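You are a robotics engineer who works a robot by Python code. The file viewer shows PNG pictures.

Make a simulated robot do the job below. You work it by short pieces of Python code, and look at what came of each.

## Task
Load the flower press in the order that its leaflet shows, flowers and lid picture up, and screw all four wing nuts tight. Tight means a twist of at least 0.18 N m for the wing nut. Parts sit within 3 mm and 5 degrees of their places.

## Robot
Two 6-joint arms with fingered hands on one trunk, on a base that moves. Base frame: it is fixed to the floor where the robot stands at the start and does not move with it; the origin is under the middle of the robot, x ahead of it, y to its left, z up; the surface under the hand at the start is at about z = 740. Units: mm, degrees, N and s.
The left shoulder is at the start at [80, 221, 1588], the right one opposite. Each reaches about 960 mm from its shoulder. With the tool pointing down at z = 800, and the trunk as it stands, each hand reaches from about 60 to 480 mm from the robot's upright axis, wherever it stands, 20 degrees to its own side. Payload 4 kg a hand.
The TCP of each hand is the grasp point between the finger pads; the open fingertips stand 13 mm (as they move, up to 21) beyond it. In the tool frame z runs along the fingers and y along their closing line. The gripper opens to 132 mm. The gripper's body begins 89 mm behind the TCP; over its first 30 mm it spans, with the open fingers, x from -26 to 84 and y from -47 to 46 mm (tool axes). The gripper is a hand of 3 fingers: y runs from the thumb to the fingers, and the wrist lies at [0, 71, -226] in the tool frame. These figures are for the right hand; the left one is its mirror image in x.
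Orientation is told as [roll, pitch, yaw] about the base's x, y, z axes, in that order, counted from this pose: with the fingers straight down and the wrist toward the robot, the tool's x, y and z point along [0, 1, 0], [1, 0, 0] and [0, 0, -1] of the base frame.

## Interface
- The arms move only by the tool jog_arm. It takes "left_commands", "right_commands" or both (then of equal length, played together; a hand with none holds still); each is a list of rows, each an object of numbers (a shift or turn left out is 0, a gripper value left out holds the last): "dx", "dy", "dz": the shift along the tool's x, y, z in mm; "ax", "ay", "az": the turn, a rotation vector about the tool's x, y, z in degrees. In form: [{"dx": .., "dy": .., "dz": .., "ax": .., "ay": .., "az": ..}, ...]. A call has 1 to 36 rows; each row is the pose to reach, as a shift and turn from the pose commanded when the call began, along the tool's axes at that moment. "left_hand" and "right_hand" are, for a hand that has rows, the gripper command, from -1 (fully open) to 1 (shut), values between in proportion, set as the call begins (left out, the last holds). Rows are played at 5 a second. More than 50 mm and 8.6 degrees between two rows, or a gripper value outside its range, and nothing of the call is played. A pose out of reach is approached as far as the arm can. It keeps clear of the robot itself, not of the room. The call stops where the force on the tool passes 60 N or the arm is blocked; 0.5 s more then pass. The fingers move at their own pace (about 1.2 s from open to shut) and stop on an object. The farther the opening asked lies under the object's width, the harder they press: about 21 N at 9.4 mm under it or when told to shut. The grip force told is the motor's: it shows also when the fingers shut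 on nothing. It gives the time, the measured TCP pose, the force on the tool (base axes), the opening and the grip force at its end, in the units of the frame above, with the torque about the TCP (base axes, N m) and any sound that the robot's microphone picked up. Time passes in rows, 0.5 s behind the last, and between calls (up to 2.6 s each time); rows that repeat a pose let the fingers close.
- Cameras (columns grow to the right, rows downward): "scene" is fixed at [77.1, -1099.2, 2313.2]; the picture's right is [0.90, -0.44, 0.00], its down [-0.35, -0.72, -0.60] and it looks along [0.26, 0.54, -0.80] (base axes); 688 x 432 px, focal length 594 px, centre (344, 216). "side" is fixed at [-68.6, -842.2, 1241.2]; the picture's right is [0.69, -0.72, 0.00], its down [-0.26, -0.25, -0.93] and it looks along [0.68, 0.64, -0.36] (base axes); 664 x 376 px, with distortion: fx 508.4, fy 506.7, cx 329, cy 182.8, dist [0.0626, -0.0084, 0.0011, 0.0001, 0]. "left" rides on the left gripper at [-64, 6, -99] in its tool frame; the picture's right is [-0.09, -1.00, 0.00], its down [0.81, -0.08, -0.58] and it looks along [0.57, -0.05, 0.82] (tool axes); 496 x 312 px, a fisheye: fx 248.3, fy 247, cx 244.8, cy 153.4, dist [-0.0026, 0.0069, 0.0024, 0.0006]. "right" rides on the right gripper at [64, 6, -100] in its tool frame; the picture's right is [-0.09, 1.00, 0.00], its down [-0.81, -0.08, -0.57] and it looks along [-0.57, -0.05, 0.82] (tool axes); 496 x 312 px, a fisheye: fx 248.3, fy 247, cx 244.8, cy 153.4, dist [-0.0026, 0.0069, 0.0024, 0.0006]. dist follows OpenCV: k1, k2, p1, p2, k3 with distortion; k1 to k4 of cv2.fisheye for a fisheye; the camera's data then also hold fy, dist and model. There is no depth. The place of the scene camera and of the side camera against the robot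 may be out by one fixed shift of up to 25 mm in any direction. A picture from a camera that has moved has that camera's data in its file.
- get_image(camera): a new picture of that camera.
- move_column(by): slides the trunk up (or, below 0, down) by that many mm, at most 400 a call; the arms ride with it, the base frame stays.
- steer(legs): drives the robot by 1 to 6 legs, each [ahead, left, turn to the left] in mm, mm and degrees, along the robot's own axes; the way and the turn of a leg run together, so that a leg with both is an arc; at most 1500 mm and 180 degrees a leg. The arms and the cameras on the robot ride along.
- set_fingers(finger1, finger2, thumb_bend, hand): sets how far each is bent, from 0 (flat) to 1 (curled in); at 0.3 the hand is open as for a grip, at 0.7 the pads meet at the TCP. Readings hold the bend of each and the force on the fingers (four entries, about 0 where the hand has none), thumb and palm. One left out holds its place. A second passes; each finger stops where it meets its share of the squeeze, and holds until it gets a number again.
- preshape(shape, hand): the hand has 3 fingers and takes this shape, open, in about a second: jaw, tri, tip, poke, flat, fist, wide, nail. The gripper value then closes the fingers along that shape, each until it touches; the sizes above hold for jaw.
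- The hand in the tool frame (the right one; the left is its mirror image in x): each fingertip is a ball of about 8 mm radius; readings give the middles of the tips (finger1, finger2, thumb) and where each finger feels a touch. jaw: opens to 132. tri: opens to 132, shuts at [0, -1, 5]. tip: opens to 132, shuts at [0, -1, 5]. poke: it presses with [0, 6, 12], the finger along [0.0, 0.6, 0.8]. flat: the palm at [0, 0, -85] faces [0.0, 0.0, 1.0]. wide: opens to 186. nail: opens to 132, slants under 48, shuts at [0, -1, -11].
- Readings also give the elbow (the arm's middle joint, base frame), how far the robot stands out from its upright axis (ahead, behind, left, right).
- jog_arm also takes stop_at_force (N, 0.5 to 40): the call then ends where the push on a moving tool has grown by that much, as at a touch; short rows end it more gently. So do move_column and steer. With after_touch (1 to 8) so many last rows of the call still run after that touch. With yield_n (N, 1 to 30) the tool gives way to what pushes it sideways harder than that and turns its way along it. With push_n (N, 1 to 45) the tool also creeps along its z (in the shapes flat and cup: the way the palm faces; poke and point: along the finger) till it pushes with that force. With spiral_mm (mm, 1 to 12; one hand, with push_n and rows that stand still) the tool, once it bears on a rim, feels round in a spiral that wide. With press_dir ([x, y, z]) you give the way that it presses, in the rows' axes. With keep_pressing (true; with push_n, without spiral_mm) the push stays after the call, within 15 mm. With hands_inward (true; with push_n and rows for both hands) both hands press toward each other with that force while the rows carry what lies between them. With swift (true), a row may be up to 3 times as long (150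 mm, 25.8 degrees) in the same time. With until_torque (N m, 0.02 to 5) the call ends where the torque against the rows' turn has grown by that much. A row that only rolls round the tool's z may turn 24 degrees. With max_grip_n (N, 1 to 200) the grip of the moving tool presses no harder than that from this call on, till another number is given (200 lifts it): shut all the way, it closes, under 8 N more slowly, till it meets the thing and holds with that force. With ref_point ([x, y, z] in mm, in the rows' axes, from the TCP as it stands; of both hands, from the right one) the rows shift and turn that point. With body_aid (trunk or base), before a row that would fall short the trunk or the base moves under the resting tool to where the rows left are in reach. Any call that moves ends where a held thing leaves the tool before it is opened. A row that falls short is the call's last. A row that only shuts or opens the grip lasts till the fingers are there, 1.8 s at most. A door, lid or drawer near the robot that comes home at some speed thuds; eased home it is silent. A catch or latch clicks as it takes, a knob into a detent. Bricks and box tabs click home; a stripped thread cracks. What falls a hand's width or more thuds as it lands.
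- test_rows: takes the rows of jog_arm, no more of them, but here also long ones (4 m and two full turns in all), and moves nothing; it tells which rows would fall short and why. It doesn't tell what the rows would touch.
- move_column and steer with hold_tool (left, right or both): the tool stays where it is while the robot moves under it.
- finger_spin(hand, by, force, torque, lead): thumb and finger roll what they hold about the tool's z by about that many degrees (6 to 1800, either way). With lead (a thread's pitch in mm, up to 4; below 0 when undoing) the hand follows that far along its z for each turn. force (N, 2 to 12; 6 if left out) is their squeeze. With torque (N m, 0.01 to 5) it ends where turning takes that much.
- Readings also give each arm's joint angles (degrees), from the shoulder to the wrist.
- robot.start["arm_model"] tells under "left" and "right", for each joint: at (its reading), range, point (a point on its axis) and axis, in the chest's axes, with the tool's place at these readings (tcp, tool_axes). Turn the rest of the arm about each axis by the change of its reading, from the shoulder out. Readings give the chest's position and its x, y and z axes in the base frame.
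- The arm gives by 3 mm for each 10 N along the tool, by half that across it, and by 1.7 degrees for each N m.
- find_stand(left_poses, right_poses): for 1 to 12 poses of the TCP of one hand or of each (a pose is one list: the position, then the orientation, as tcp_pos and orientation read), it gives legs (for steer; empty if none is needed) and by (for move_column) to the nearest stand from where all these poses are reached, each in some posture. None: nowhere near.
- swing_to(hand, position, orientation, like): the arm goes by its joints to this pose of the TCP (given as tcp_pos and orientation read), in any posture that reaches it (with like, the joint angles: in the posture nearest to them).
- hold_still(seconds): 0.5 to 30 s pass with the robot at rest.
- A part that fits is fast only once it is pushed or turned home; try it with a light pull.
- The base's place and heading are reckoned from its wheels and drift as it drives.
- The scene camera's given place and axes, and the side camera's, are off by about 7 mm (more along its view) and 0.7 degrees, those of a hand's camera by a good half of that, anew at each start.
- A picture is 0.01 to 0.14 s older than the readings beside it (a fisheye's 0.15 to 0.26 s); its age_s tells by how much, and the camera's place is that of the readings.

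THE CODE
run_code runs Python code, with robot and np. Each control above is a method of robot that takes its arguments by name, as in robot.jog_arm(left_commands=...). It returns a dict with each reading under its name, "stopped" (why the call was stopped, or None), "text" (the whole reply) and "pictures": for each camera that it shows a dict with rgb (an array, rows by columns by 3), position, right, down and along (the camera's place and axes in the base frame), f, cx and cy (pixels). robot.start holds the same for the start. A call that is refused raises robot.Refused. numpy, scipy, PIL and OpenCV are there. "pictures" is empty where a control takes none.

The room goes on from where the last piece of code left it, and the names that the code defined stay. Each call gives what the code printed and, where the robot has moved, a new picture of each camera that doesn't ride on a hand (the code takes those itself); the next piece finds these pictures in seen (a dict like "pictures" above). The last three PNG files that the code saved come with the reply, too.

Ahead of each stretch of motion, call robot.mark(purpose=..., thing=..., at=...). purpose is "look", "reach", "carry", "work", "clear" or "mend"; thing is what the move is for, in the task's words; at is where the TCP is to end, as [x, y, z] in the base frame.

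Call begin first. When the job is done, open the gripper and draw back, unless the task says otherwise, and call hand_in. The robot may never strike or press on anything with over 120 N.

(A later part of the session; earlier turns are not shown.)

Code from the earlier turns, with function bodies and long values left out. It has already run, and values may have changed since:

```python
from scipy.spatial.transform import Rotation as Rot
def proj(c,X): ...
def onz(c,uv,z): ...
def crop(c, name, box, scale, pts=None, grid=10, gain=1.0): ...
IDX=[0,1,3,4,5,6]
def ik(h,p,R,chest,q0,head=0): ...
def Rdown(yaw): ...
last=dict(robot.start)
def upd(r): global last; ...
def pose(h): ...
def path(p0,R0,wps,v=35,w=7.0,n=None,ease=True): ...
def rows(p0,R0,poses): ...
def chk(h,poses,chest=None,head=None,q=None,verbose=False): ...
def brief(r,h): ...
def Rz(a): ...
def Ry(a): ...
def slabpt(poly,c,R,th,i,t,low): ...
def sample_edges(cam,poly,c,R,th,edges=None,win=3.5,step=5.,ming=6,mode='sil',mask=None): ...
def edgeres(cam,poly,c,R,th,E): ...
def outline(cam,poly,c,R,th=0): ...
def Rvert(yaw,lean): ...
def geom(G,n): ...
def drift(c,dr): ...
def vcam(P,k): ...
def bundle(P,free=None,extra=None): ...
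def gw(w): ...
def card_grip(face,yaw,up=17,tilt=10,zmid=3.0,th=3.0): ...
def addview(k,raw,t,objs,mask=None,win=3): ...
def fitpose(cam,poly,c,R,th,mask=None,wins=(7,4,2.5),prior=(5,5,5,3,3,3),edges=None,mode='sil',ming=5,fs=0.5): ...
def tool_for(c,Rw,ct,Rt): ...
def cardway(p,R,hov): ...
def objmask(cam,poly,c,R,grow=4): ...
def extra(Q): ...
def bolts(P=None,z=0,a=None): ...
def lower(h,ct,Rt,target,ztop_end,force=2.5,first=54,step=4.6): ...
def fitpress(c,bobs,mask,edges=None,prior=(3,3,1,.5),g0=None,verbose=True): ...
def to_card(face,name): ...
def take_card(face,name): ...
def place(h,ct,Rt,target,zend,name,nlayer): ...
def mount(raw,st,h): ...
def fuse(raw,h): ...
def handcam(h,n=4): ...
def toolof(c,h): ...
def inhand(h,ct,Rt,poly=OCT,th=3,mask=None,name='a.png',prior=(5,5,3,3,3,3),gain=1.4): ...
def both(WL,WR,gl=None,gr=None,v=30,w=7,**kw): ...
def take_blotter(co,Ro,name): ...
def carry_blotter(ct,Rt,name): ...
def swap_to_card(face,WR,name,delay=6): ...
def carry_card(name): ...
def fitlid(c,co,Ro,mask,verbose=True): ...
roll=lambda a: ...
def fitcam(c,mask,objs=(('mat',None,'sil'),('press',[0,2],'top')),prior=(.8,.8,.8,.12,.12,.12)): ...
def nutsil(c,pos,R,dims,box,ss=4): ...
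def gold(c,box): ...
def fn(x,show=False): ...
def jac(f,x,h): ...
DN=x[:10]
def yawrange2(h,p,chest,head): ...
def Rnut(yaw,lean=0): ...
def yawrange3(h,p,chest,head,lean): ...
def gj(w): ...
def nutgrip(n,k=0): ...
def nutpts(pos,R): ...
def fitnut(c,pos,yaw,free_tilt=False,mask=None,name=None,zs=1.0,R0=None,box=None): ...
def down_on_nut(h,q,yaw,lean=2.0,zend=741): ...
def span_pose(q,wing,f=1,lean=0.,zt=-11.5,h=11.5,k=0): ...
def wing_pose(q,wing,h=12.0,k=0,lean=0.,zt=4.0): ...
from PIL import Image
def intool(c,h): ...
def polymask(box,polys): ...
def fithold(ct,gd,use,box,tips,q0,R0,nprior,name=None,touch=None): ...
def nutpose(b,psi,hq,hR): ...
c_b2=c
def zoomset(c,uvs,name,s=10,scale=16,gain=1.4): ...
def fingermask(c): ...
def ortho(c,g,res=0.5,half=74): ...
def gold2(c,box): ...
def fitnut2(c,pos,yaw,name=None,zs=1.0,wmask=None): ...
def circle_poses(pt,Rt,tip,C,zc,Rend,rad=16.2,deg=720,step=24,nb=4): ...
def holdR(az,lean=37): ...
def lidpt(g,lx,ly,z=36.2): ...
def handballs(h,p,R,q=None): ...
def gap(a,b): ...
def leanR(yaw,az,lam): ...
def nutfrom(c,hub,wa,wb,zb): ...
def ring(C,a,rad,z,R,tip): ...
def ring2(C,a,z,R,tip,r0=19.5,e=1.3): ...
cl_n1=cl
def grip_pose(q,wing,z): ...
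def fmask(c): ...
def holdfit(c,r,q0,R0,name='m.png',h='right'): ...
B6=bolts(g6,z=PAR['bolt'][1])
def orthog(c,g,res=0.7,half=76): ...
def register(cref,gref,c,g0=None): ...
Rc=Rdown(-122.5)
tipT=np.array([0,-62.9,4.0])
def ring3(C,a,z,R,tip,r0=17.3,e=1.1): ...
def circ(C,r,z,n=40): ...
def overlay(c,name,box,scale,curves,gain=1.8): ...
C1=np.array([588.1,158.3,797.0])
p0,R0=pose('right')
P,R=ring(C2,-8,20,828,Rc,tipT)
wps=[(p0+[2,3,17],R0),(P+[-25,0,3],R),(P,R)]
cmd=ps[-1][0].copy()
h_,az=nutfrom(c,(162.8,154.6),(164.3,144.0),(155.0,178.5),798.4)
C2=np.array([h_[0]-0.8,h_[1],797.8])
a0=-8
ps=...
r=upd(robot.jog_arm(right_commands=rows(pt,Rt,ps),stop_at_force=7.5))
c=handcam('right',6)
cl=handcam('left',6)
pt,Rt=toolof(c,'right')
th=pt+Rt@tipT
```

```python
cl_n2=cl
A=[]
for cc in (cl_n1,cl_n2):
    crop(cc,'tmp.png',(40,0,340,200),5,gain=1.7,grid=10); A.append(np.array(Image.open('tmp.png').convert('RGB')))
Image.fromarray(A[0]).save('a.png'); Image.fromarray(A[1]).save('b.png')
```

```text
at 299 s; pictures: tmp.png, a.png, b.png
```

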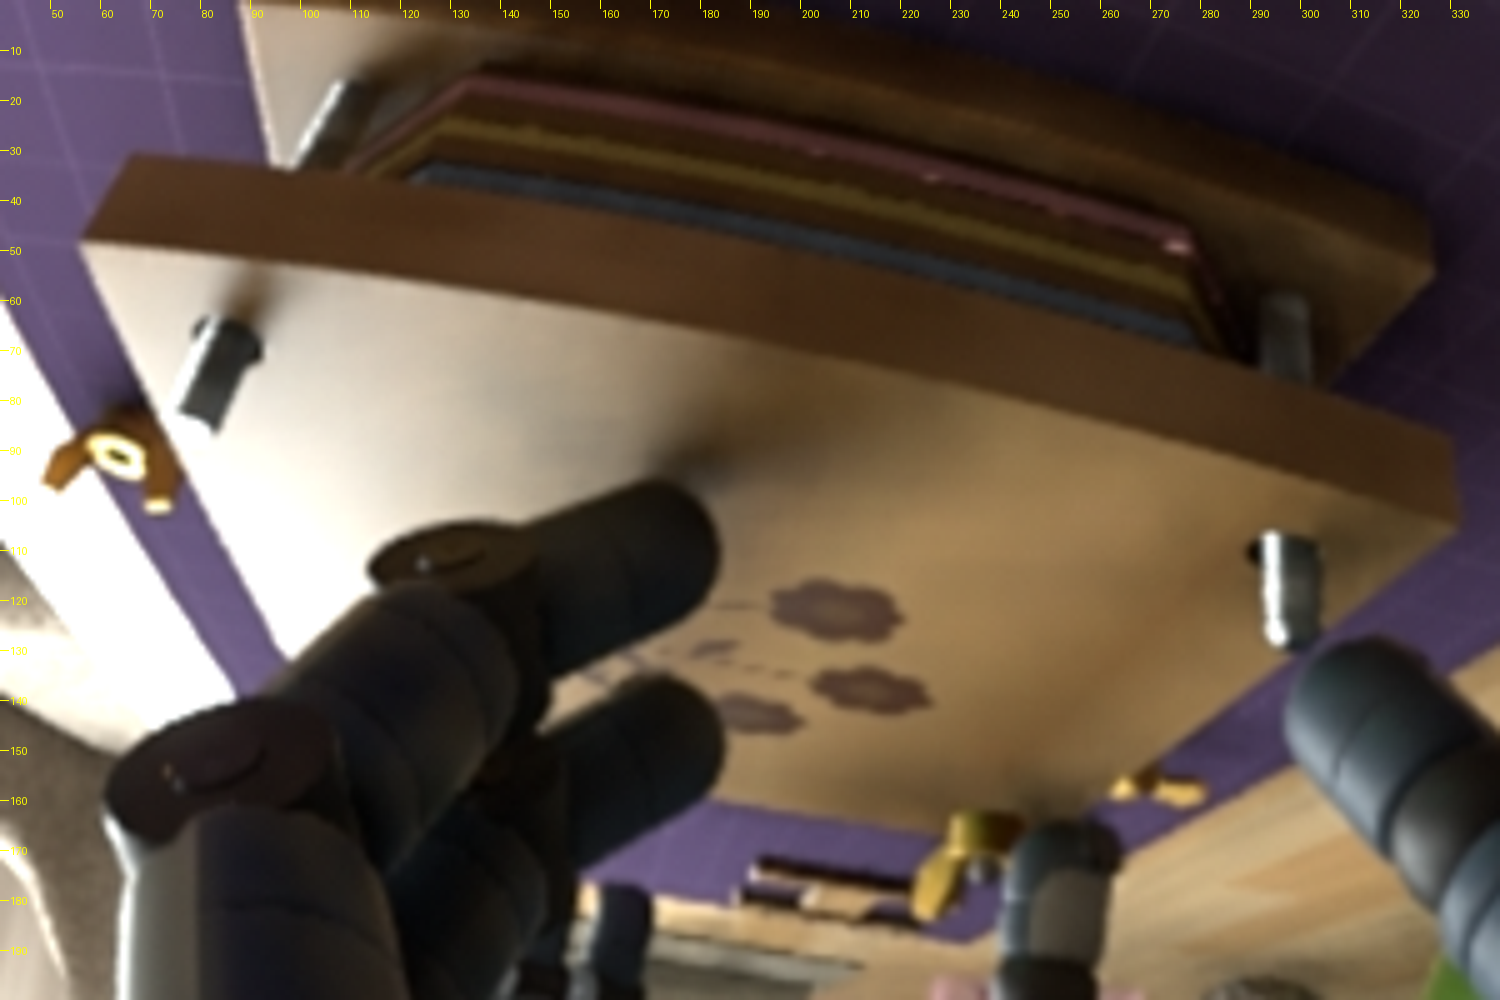

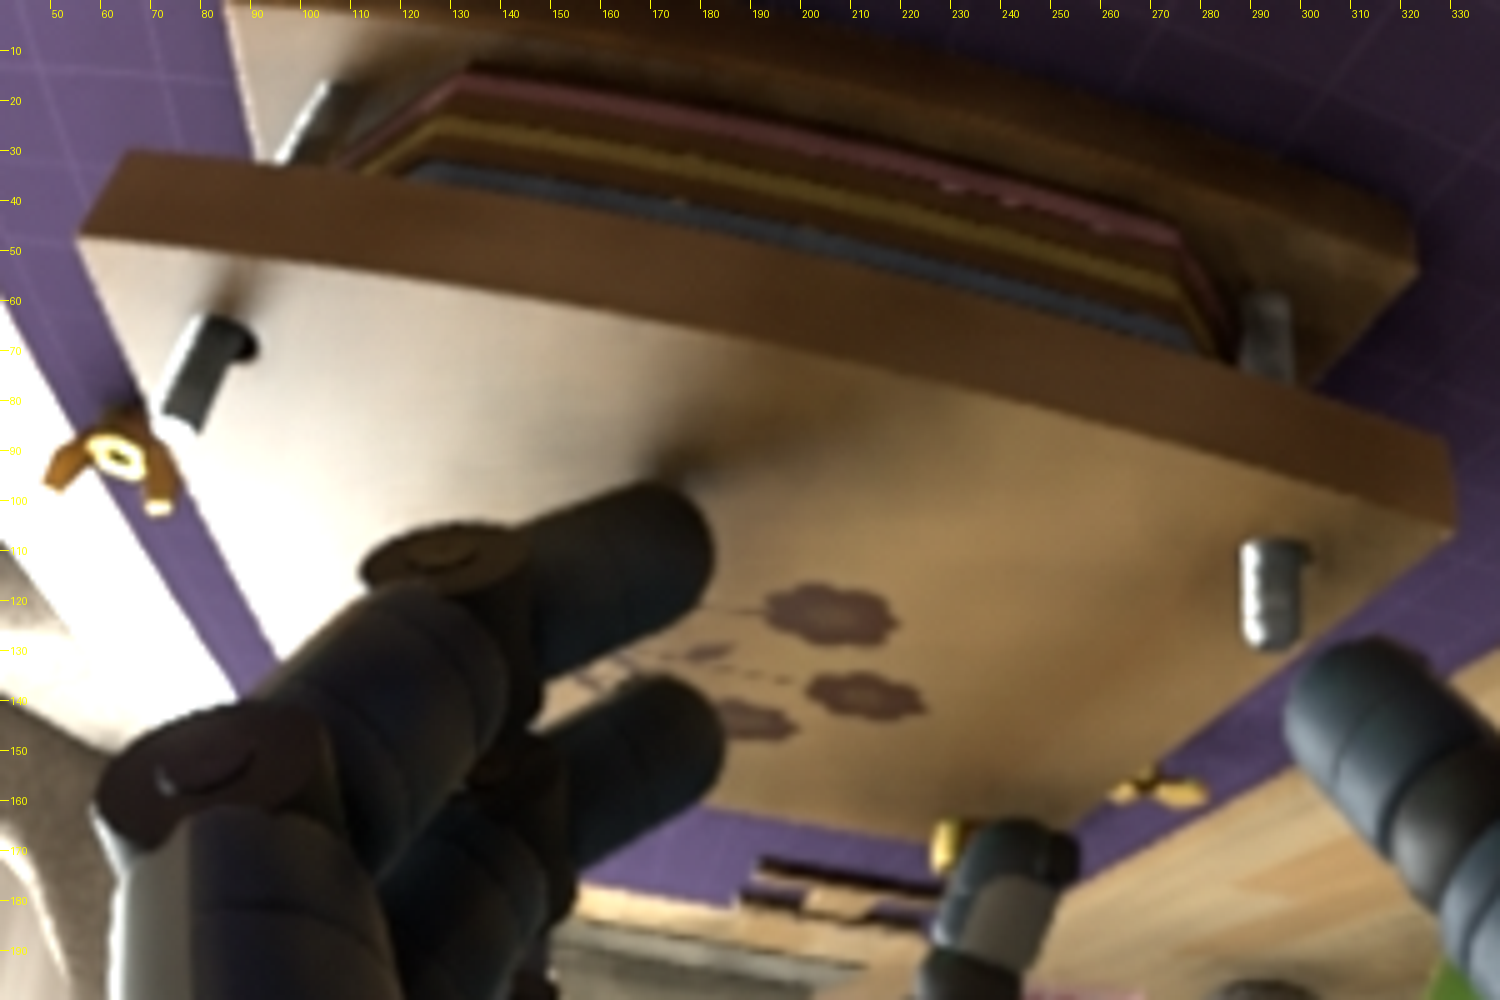

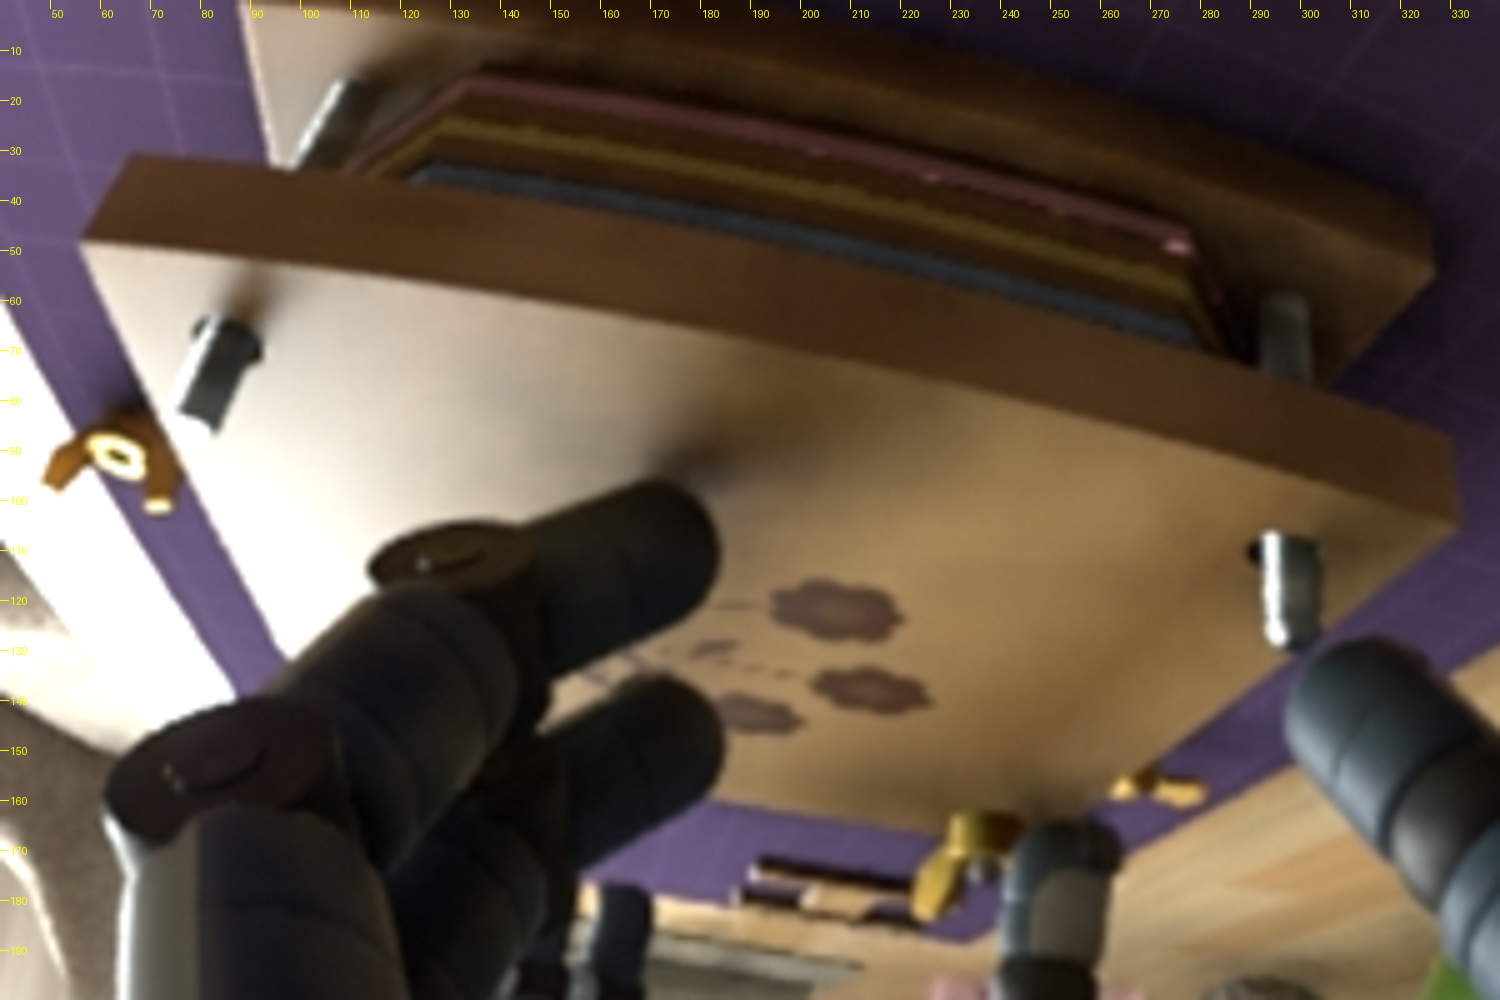

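```python
DN0=DN.copy()
best=[]
for roll in(-20,20):
    R0_=Rz(0)@Rot.from_euler('x',-90,degrees=True).as_matrix()@Rz(roll)
    q,Rq=fitnut(c_b2,np.array([762,106,757.3]),0,free_tilt=True,R0=R0_,name='f%d.png'%(roll>0),zs=1.0)
    print(roll,'axis',Rq[:,2].round(2),'wing',Rq[:,0].round(2)); best.append((q,Rq))
# bottles behind the press
S=seen['scene']; print(onz(S,[(378,108),(407,123),(447,163),(462,196)],745).round())
```

```text
nut [761.59 115.56 766.54] [-88.75 -25.69 -11.71]
-20 axis [0.19 0.98 0.02] wing [ 0.88 -0.18  0.43]
  nut [759.6  115.54 764.92] [-88.45   8.76 -26.14]
20 axis [0.44 0.9  0.03] wing [ 0.89 -0.44 -0.15]
[[ 940.  356.  745.]
 [ 999.  237.  745.]
 [1026.    1.  745.]
 [ 991. -149.  745.]]
at 299 s; pictures: f0.png, f1.png
```

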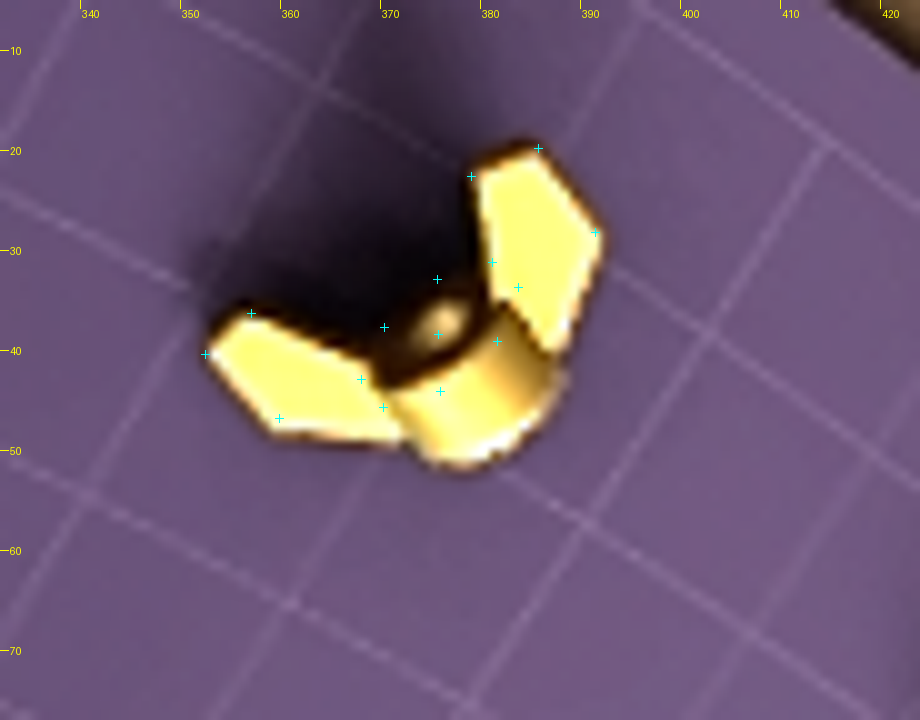

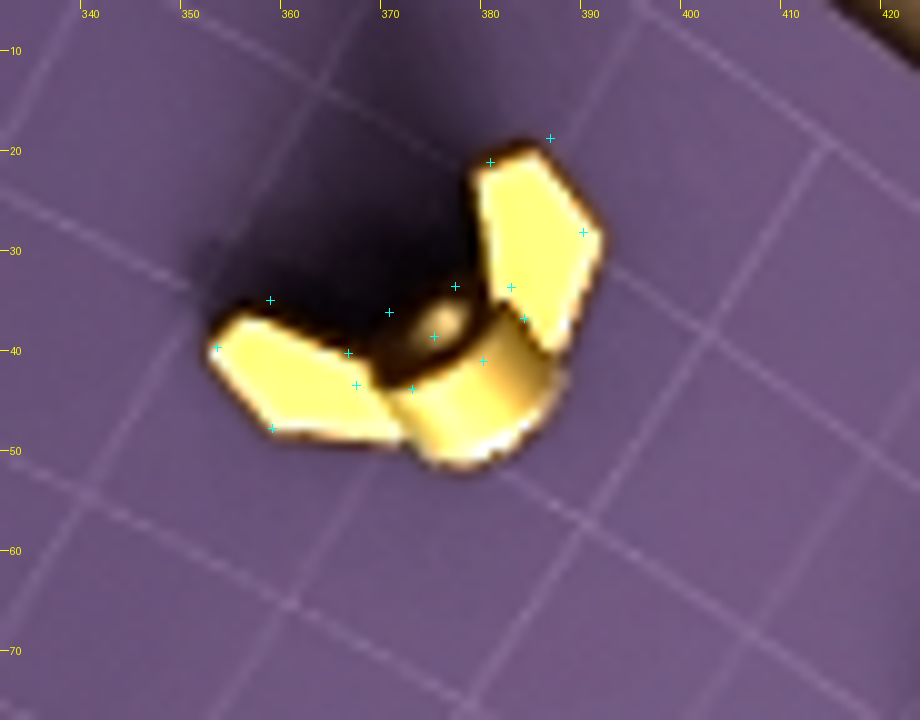

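```python
p0,R0=pose('right'); tipF1=np.array([12,62.3,4.9]); R3=Rdown(-101)
Q=np.array([762.6,112.5,771.3]); P=Q+[0,0,48]-R3@tipF1
wps=[(p0+[-2,4,24],R0),(P+[-30,-8,16],Rdown(-108)),(P,R3)]
ps=[(p0+[-2.5,3,3],R0)]+path(p0+[-2.5,3,3],R0,wps,28,7); 
print([(p+R@tipT).round() for p,R in ps]); chk('right',ps+[(P-[0,0,50],R3),(P+[-3,-18,-54],R3)])
Lb=handballs('left',*pose('left')); print([round(gap(Lb,handballs('right',p,R))) for p,R in ps+[(P-[0,0,50],R3)]])
robot.mark(purpose='mend', thing='wing nut lying on its side', at=list(map(float,P-[0,0,48])))
r=upd(robot.jog_arm(right_commands=rows(p0,R0,ps))); brief(r,'right'); print(r['right_fingertips'])
c=handcam('right',6)
crop(c,'r.png',(0,0,496,312),3,pts=proj(c,[Q-[0,0,14]]),gain=1.3)
```

```text
[array([701., 190., 812.]), array([701., 191., 826.]), array([703., 195., 834.]), array([719., 208., 835.]), array([742., 222., 836.]), array([759., 231., 834.]), array([770., 236., 825.]), array([775., 238., 820.])]
right 10 rows; margin 22.9 err 0.0 max step 19.8 end [-14.  43.  31.  41. -60. 103.]
[73, 79, 79, 78, 84, 87, 88, 89, 83]
right t 301.0 stop None pos [765.1, 176.5, 823.2] ori [-0.1, -0.1, -101.3] F [0.9, 0.5, -0.1] T [0.01, 0.01, -0.02] open 108.9 grip 0.1 ff [0.0, 0.1, 0.0, 0.0, 0.0, 0.1] q [-14.9, 39.7, 0.0, 47.6, 36.2, -68.5, 113.1]
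[[11.7, 61.8, 4.9], [-13.1, 61.9, 5.1], [0.4, -62.6, 3.9]]
at 301 s; pictures: scene, side, r.png
```

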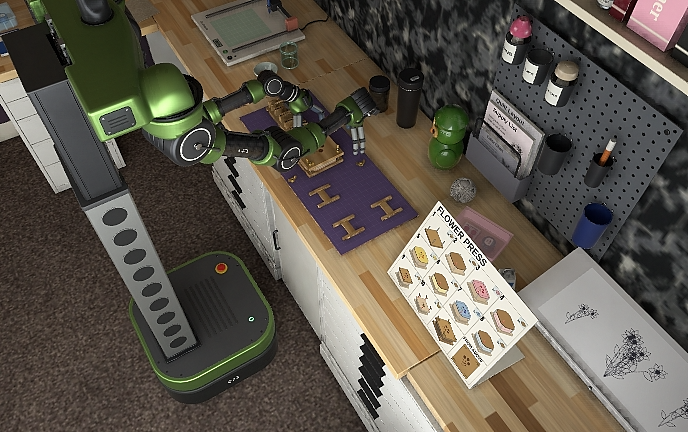

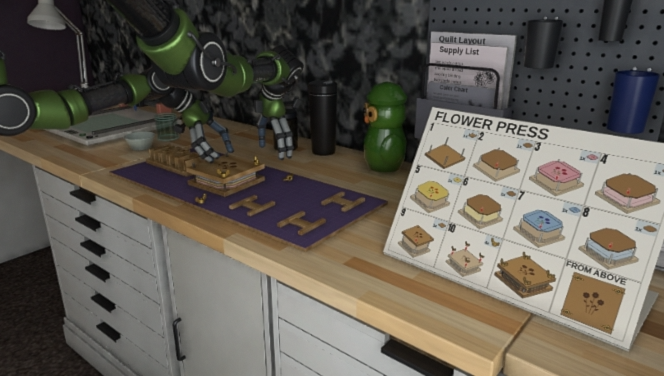

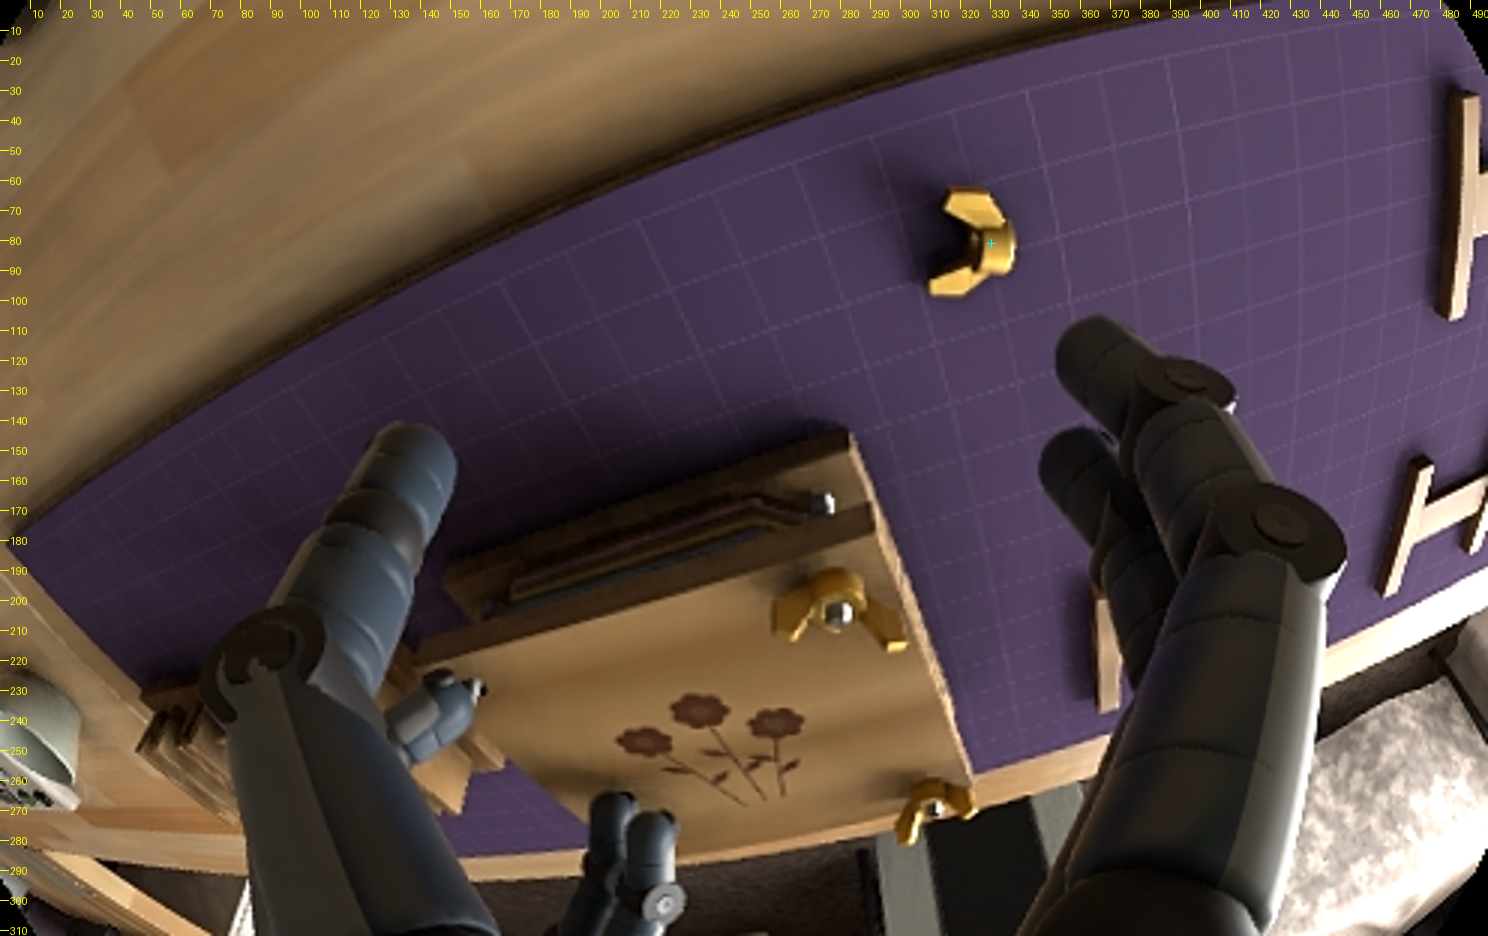

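```python
DN=np.array([7.3,7.0,3.4,10.5,16.2,16.0,15.3,15.2,7.4,-0.2])
q3,Rq3=fitnut(c,np.array([762.5,111,757.5]),0,free_tilt=True,R0=best[0][1],name='fit.png',zs=0.1)
print('axis',Rq3[:,2].round(2),'wing',Rq3[:,0].round(2))
pt,Rt=toolof(c,'right'); print('F1',pt+Rt@np.array(r['right_fingertips'][0]),pt,pose('right')[0])
```

```text
nut [761.92 109.99 757.51] [-86.75 -19.68 -15.14]
axis [0.24 0.97 0.05] wing [ 0.91 -0.25  0.34]
F1 [763.55 112.66 819.2 ] [764.2  175.56 824.02] [765.1 176.5 823.2]
at 301 s; pictures: fit.png
```

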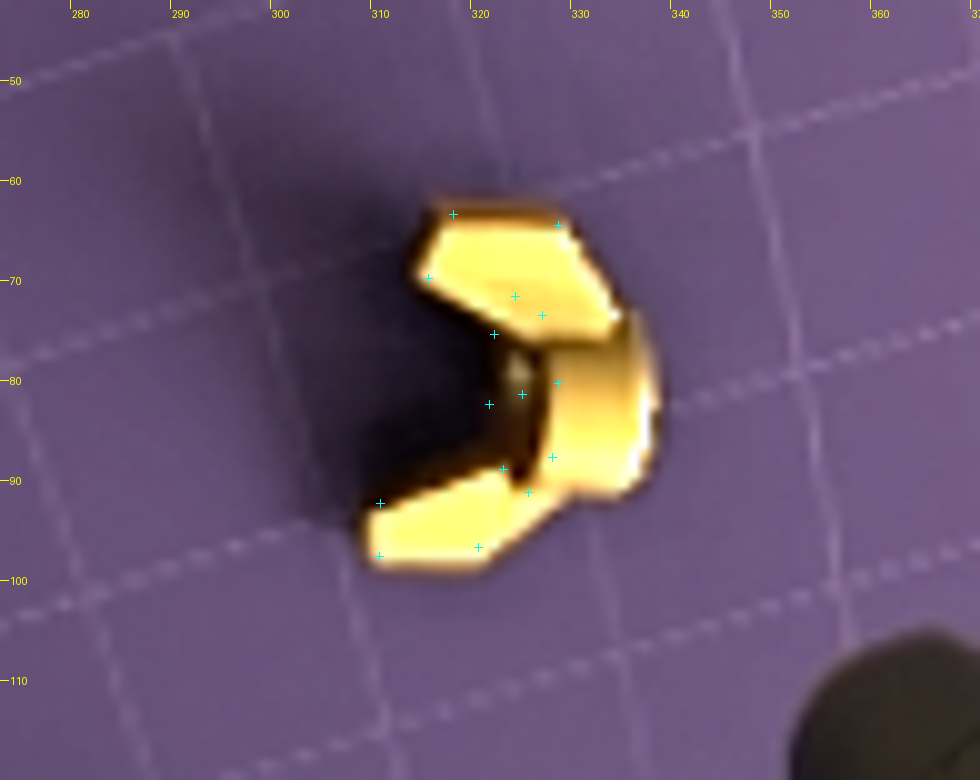

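```python
ax3=Rq3[:,2]*[1,1,0]; ax3/=np.linalg.norm(ax3)
F=q3*[1,1,0]+2.0*ax3+[0,0,771.4]; tipF1=np.array(r['right_fingertips'][0])
P=F-Rt@tipF1; print(P-pt)
r=upd(robot.jog_arm(right_commands=rows(pt,Rt,[(pt+(P-pt)*[u,u,0]+[0,0,-z],Rt) for u,z in[(.4,10),(.8,24),(1,35),(1,41)]]))); 
c=handcam('right',4)
q3b,Rq3b=fitnut(c,q3,0,free_tilt=True,R0=Rq3,name='fit.png',zs=0.1,mask=fmask(c))
pt,Rt=toolof(c,'right'); F1=pt+Rt@np.array(r['right_fingertips'][0]); print('F1-base',F1-q3b, (F1-q3b)@ax3, np.cross(ax3,F1-q3b)[2])
```

```text
[ -1.15  -0.72 -47.8 ]
  nut [762.43 109.64 757.52] [-86.81 -18.95 -16.  ]
F1-base [ 0.56  2.93 20.84] 2.9747888120137427 0.1699024865204921
at 302 s; pictures: scene, side, fit.png
```

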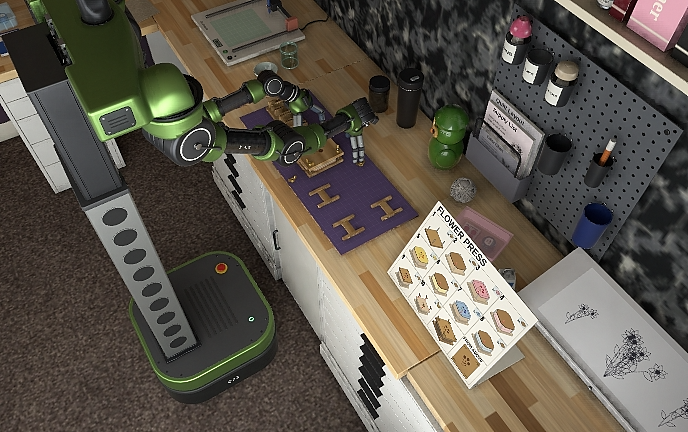

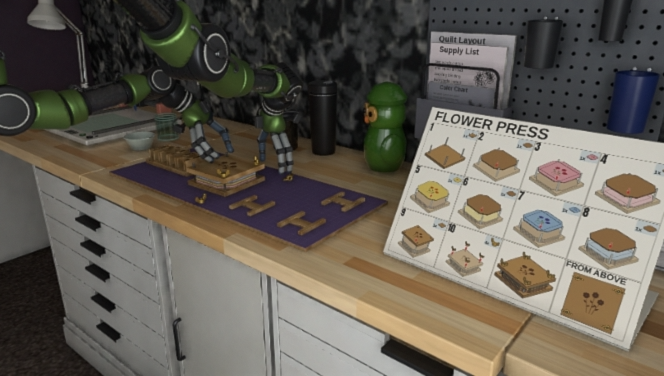

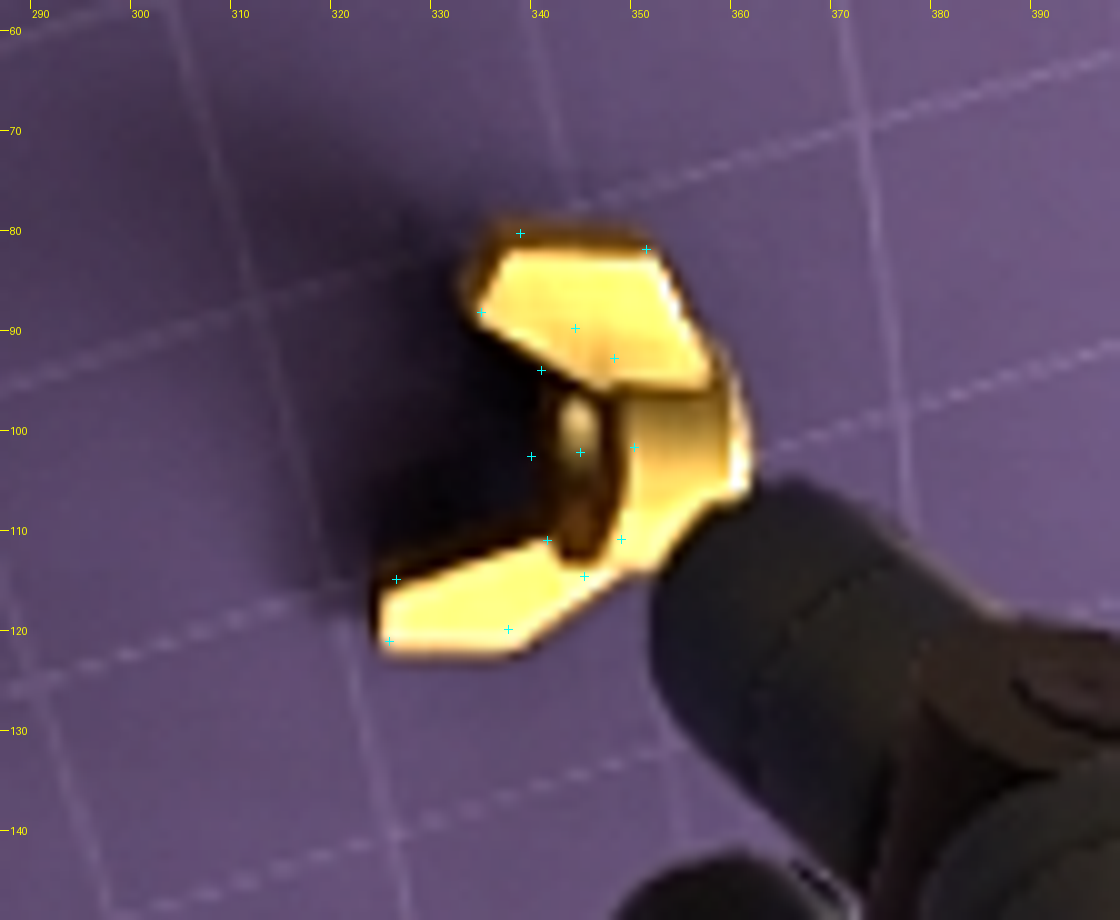

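```python
r=upd(robot.jog_arm(right_commands=rows(pt,Rt,[(pt-ax3*1.0+[0,0,-z],Rt) for z in(3,5.5,7,8,9,10)]),stop_at_force=1.5)); brief(r,'right'); print(r.get('right_touch'),r['right_fingertips'])
c=handcam('right',4)
crop(c,'r.png',(310,80,400,150),12,gain=1.5)
pt,Rt=toolof(c,'right'); F1=pt+Rt@np.array(r['right_fingertips'][0]); print('F1-base',F1-q3b)
```

```text
right t 304.4 stop stopped in row 6 (right hand): the force on the tool changed by as much as was asked; the commanded pose now lies on the row's line, as far along as the tool got pos [764.5, 175.3, 773.5] ori [-0.1, -0.2, -101.3] F [-0.2, -0.3, 1.0] T [-0.07, -0.01, 0.0] open 108.7 grip 0.0 ff [1.0, 0.1, 0.0, 0.0, 0.0, 0.0] q [-14.9, 43.9, 0.0, 31.3, 39.8, -59.0, 104.9]
[[11.5, 61.8, 11.9], None, None] [[11.7, 61.8, 4.9], [-13.1, 61.9, 5.1], [0.4, -62.6, 3.9]]
F1-base [ 0.76  1.83 11.58]
at 304 s; pictures: scene, side, r.png
```

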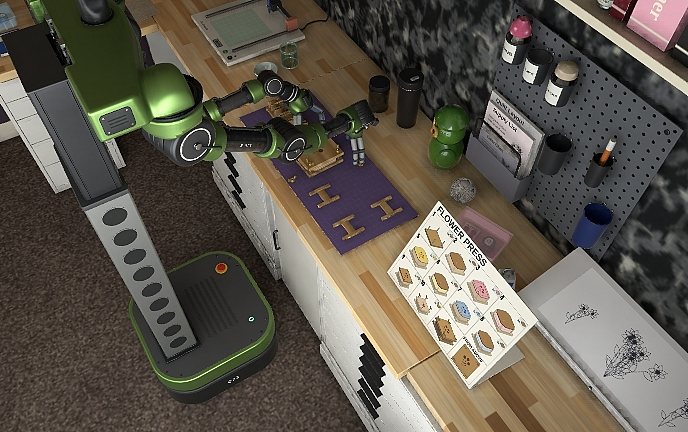

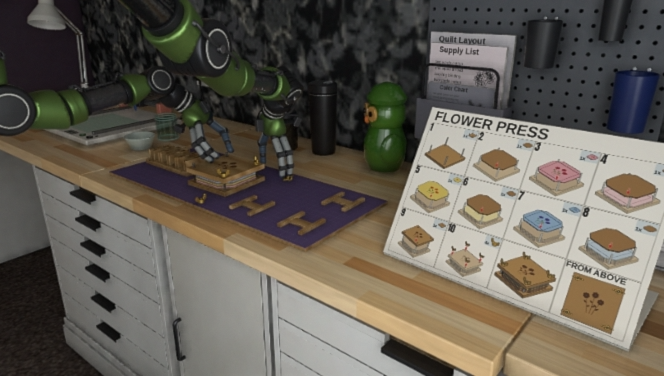

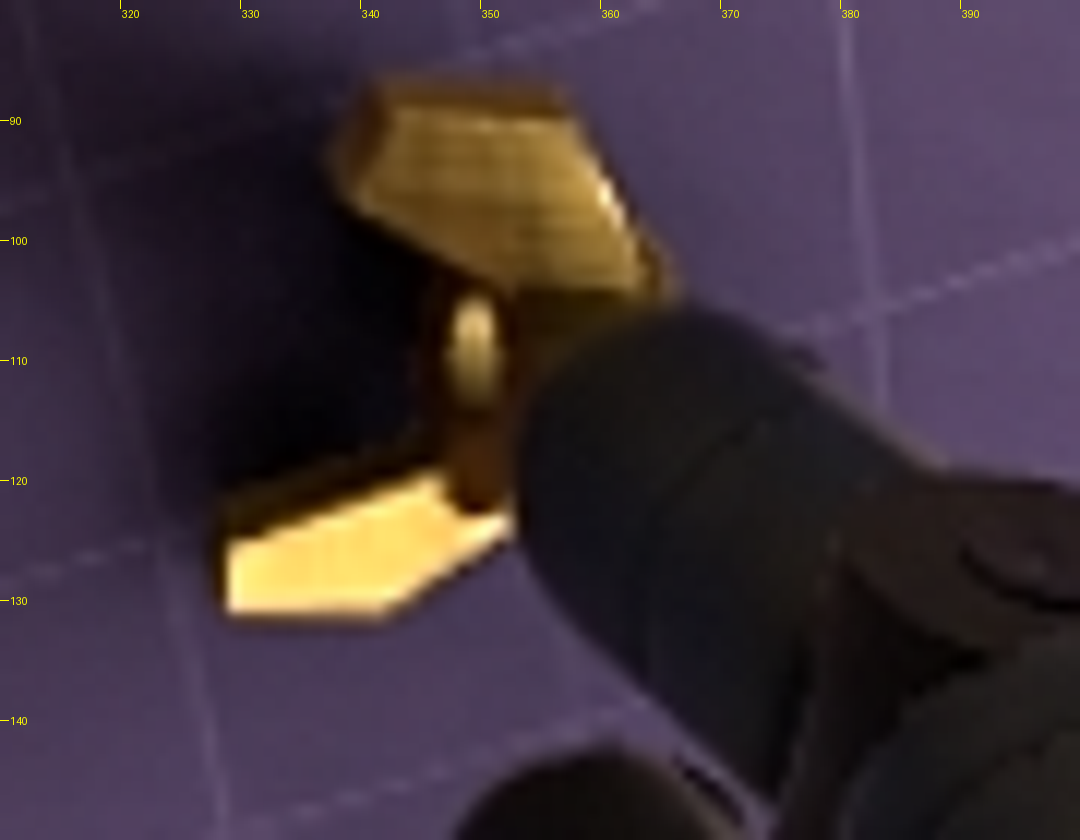

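```python
p0,R0=pose('right')
r=upd(robot.jog_arm(right_commands=rows(p0,R0,[(p0-ax3*x+[0,0,-z],R0) for x,z in[(0,.3),(1.5,.3),(3.5,.3),(5.5,.3),(7.5,.5),(9.5,.8),(11,1.1)]]),push_n=2.0)); brief(r,'right'); print(r.get('right_touch'),r['right_fingertips'])
c=handcam('right',4)
crop(c,'r.png',(300,75,400,155),11,gain=1.5)
```

```text
right t 306.4 stop None pos [760.6, 164.5, 773.8] ori [-0.1, -0.2, -101.3] F [-0.3, -0.9, 0.8] T [-0.07, 0.01, 0.02] open 108.7 grip 0.0 ff [1.0, 0.0, 0.0, 0.1, 0.0, 0.0] q [-14.1, 41.4, 0.0, 35.8, 39.2, -61.1, 105.6]
[[11.7, 57.9, 11.3], None, None] [[11.7, 61.8, 4.9], [-13.1, 61.9, 5.1], [0.4, -62.6, 3.9]]
at 306 s; pictures: scene, side, r.png
```

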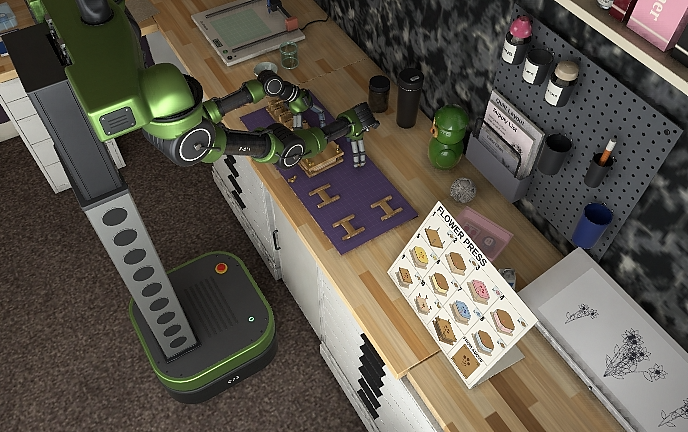

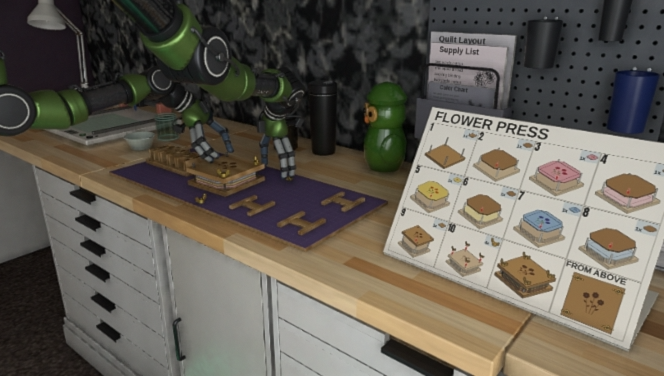

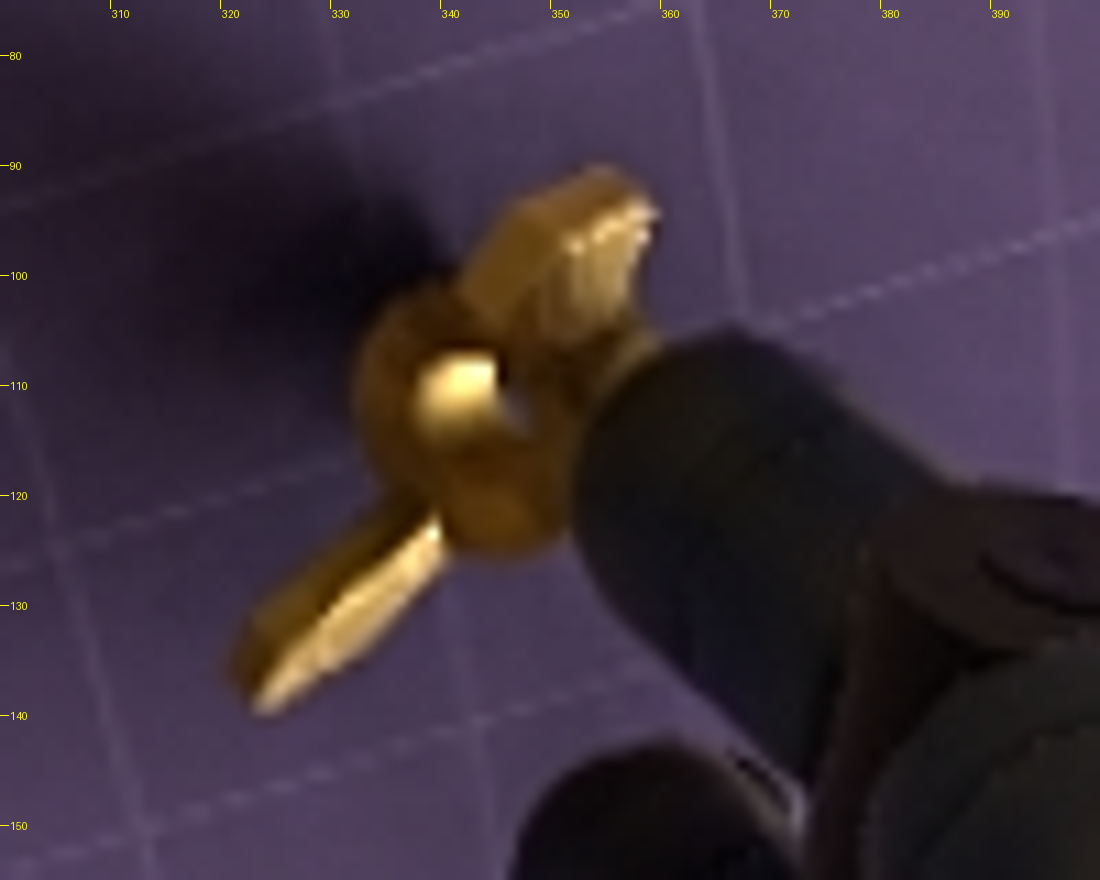

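```python
p0,R0=pose('right')
r=upd(robot.jog_arm(right_commands=rows(p0,R0,[(p0-ax3*x+[0,0,-z],R0) for x,z in[(1.5,.6),(3.2,1.3),(5,2.1),(6.7,3.1),(8.2,4.2),(9.5,5.3)]]),push_n=1.5)); brief(r,'right'); print(r.get('right_touch'),r['right_fingertips'])
c=handcam('right',4)
crop(c,'r.png',(300,75,400,155),11,gain=1.5)
```

```text
right t 308.5 stop None pos [758.1, 153.8, 769.0] ori [-0.1, -0.1, -101.3] F [0.2, 0.7, 0.2] T [-0.01, 0.0, -0.01] open 109.0 grip 0.1 ff [0.0, 0.0, 0.0, 0.1, 0.0, 0.0] q [-13.3, 40.0, 0.0, 37.6, 39.4, -61.8, 105.1]
None [[11.7, 61.8, 4.9], [-13.1, 61.9, 5.1], [0.4, -62.6, 3.9]]
at 309 s; pictures: scene, side, r.png
```

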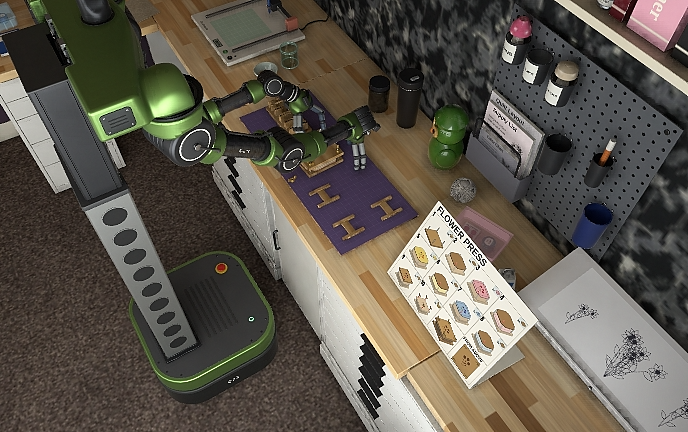

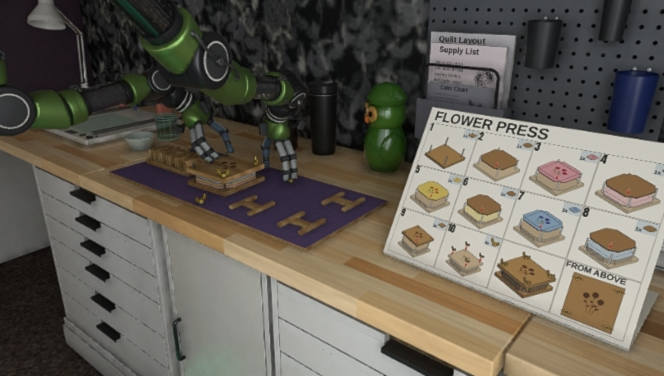

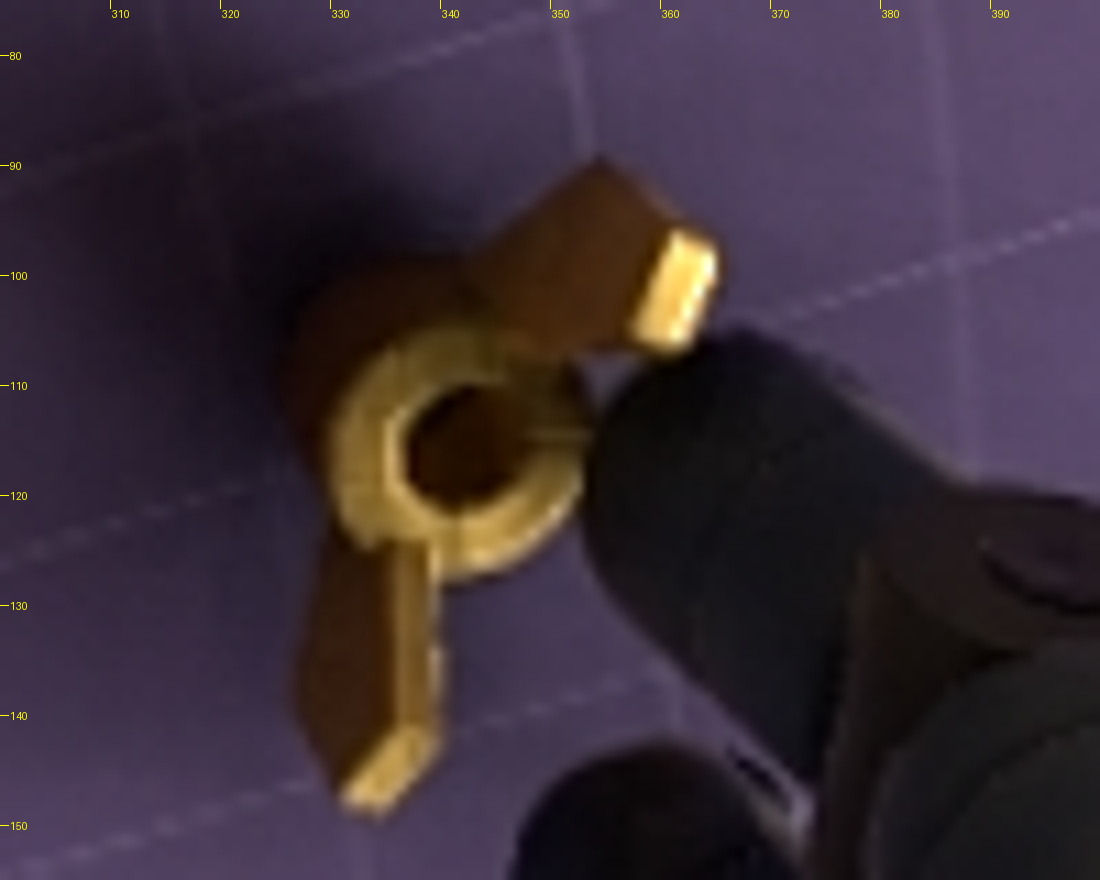

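```python
q3,Rq3=fitnut(c,np.array([760.5,103,750.0]),-35,name='fit.png',zs=0.3,mask=fmask(c))
w3=np.degrees(np.arctan2(Rq3[1,0],Rq3[0,0])); print(w3)
p0,R0=pose('right')
for yaw in (w3-122,w3-117,w3-58):
    R=Rdown(yaw); P=q3*[1,1,0]+[0,0,766]-R@np.array([-5,6,0.])
    print(round(yaw),end=' '); chk('right',path(p0,R0,[(P+[0,0,42],R),(P,R)],20,7))
q=np.array(last['right_joint angles'])
for yaw in range(-140,-30,10):
    P=B6[3]+[0,0,12]; q,e=ik('right',P,Rdown(yaw),np.array(last['chest position']),q,4.8); print(yaw,round(e,1),q[IDX].round())
```

```text
nut [758.2 101.3 750. ] [ -0.    -0.   -36.36]
-36.358810762795656
-158 right 13 rows; margin -3.7 err 0.0 max step 8.4 end [-14.  29.  55.   3. -45. 175.]
-153 right 12 rows; margin 3.3 err 0.0 max step 8.3 end [-13.  30.  55.   8. -45. 167.]
-94 right 8 rows; margin 30.0 err 0.0 max step 5.8 end [ -9.  42.  32.  42. -67.  93.]
-140 0.0 [-31.  31.  61.   3. -52. 175.]
-130 0.0 [-30.  31.  61.  12. -54. 161.]
-120 0.0 [-29.  32.  59.  20. -56. 148.]
-110 0.0 [-28.  34.  57.  27. -60. 136.]
-100 0.0 [-27.  35.  54.  32. -64. 124.]
-90 0.0 [-26.  38.  50.  36. -68. 113.]
-80 0.0 [-26.  41.  44.  39. -73. 103.]
-70 0.0 [-26.  44.  38.  40. -77.  93.]
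-60 0.0 [-25.  49.  28.  41. -80.  82.]
-50 4.1 [-26.  62.   3.  41. -76.  66.]
-40 17.6 [-26.  62.   3.  37. -82.  60.]
at 309 s; pictures: fit.png
```

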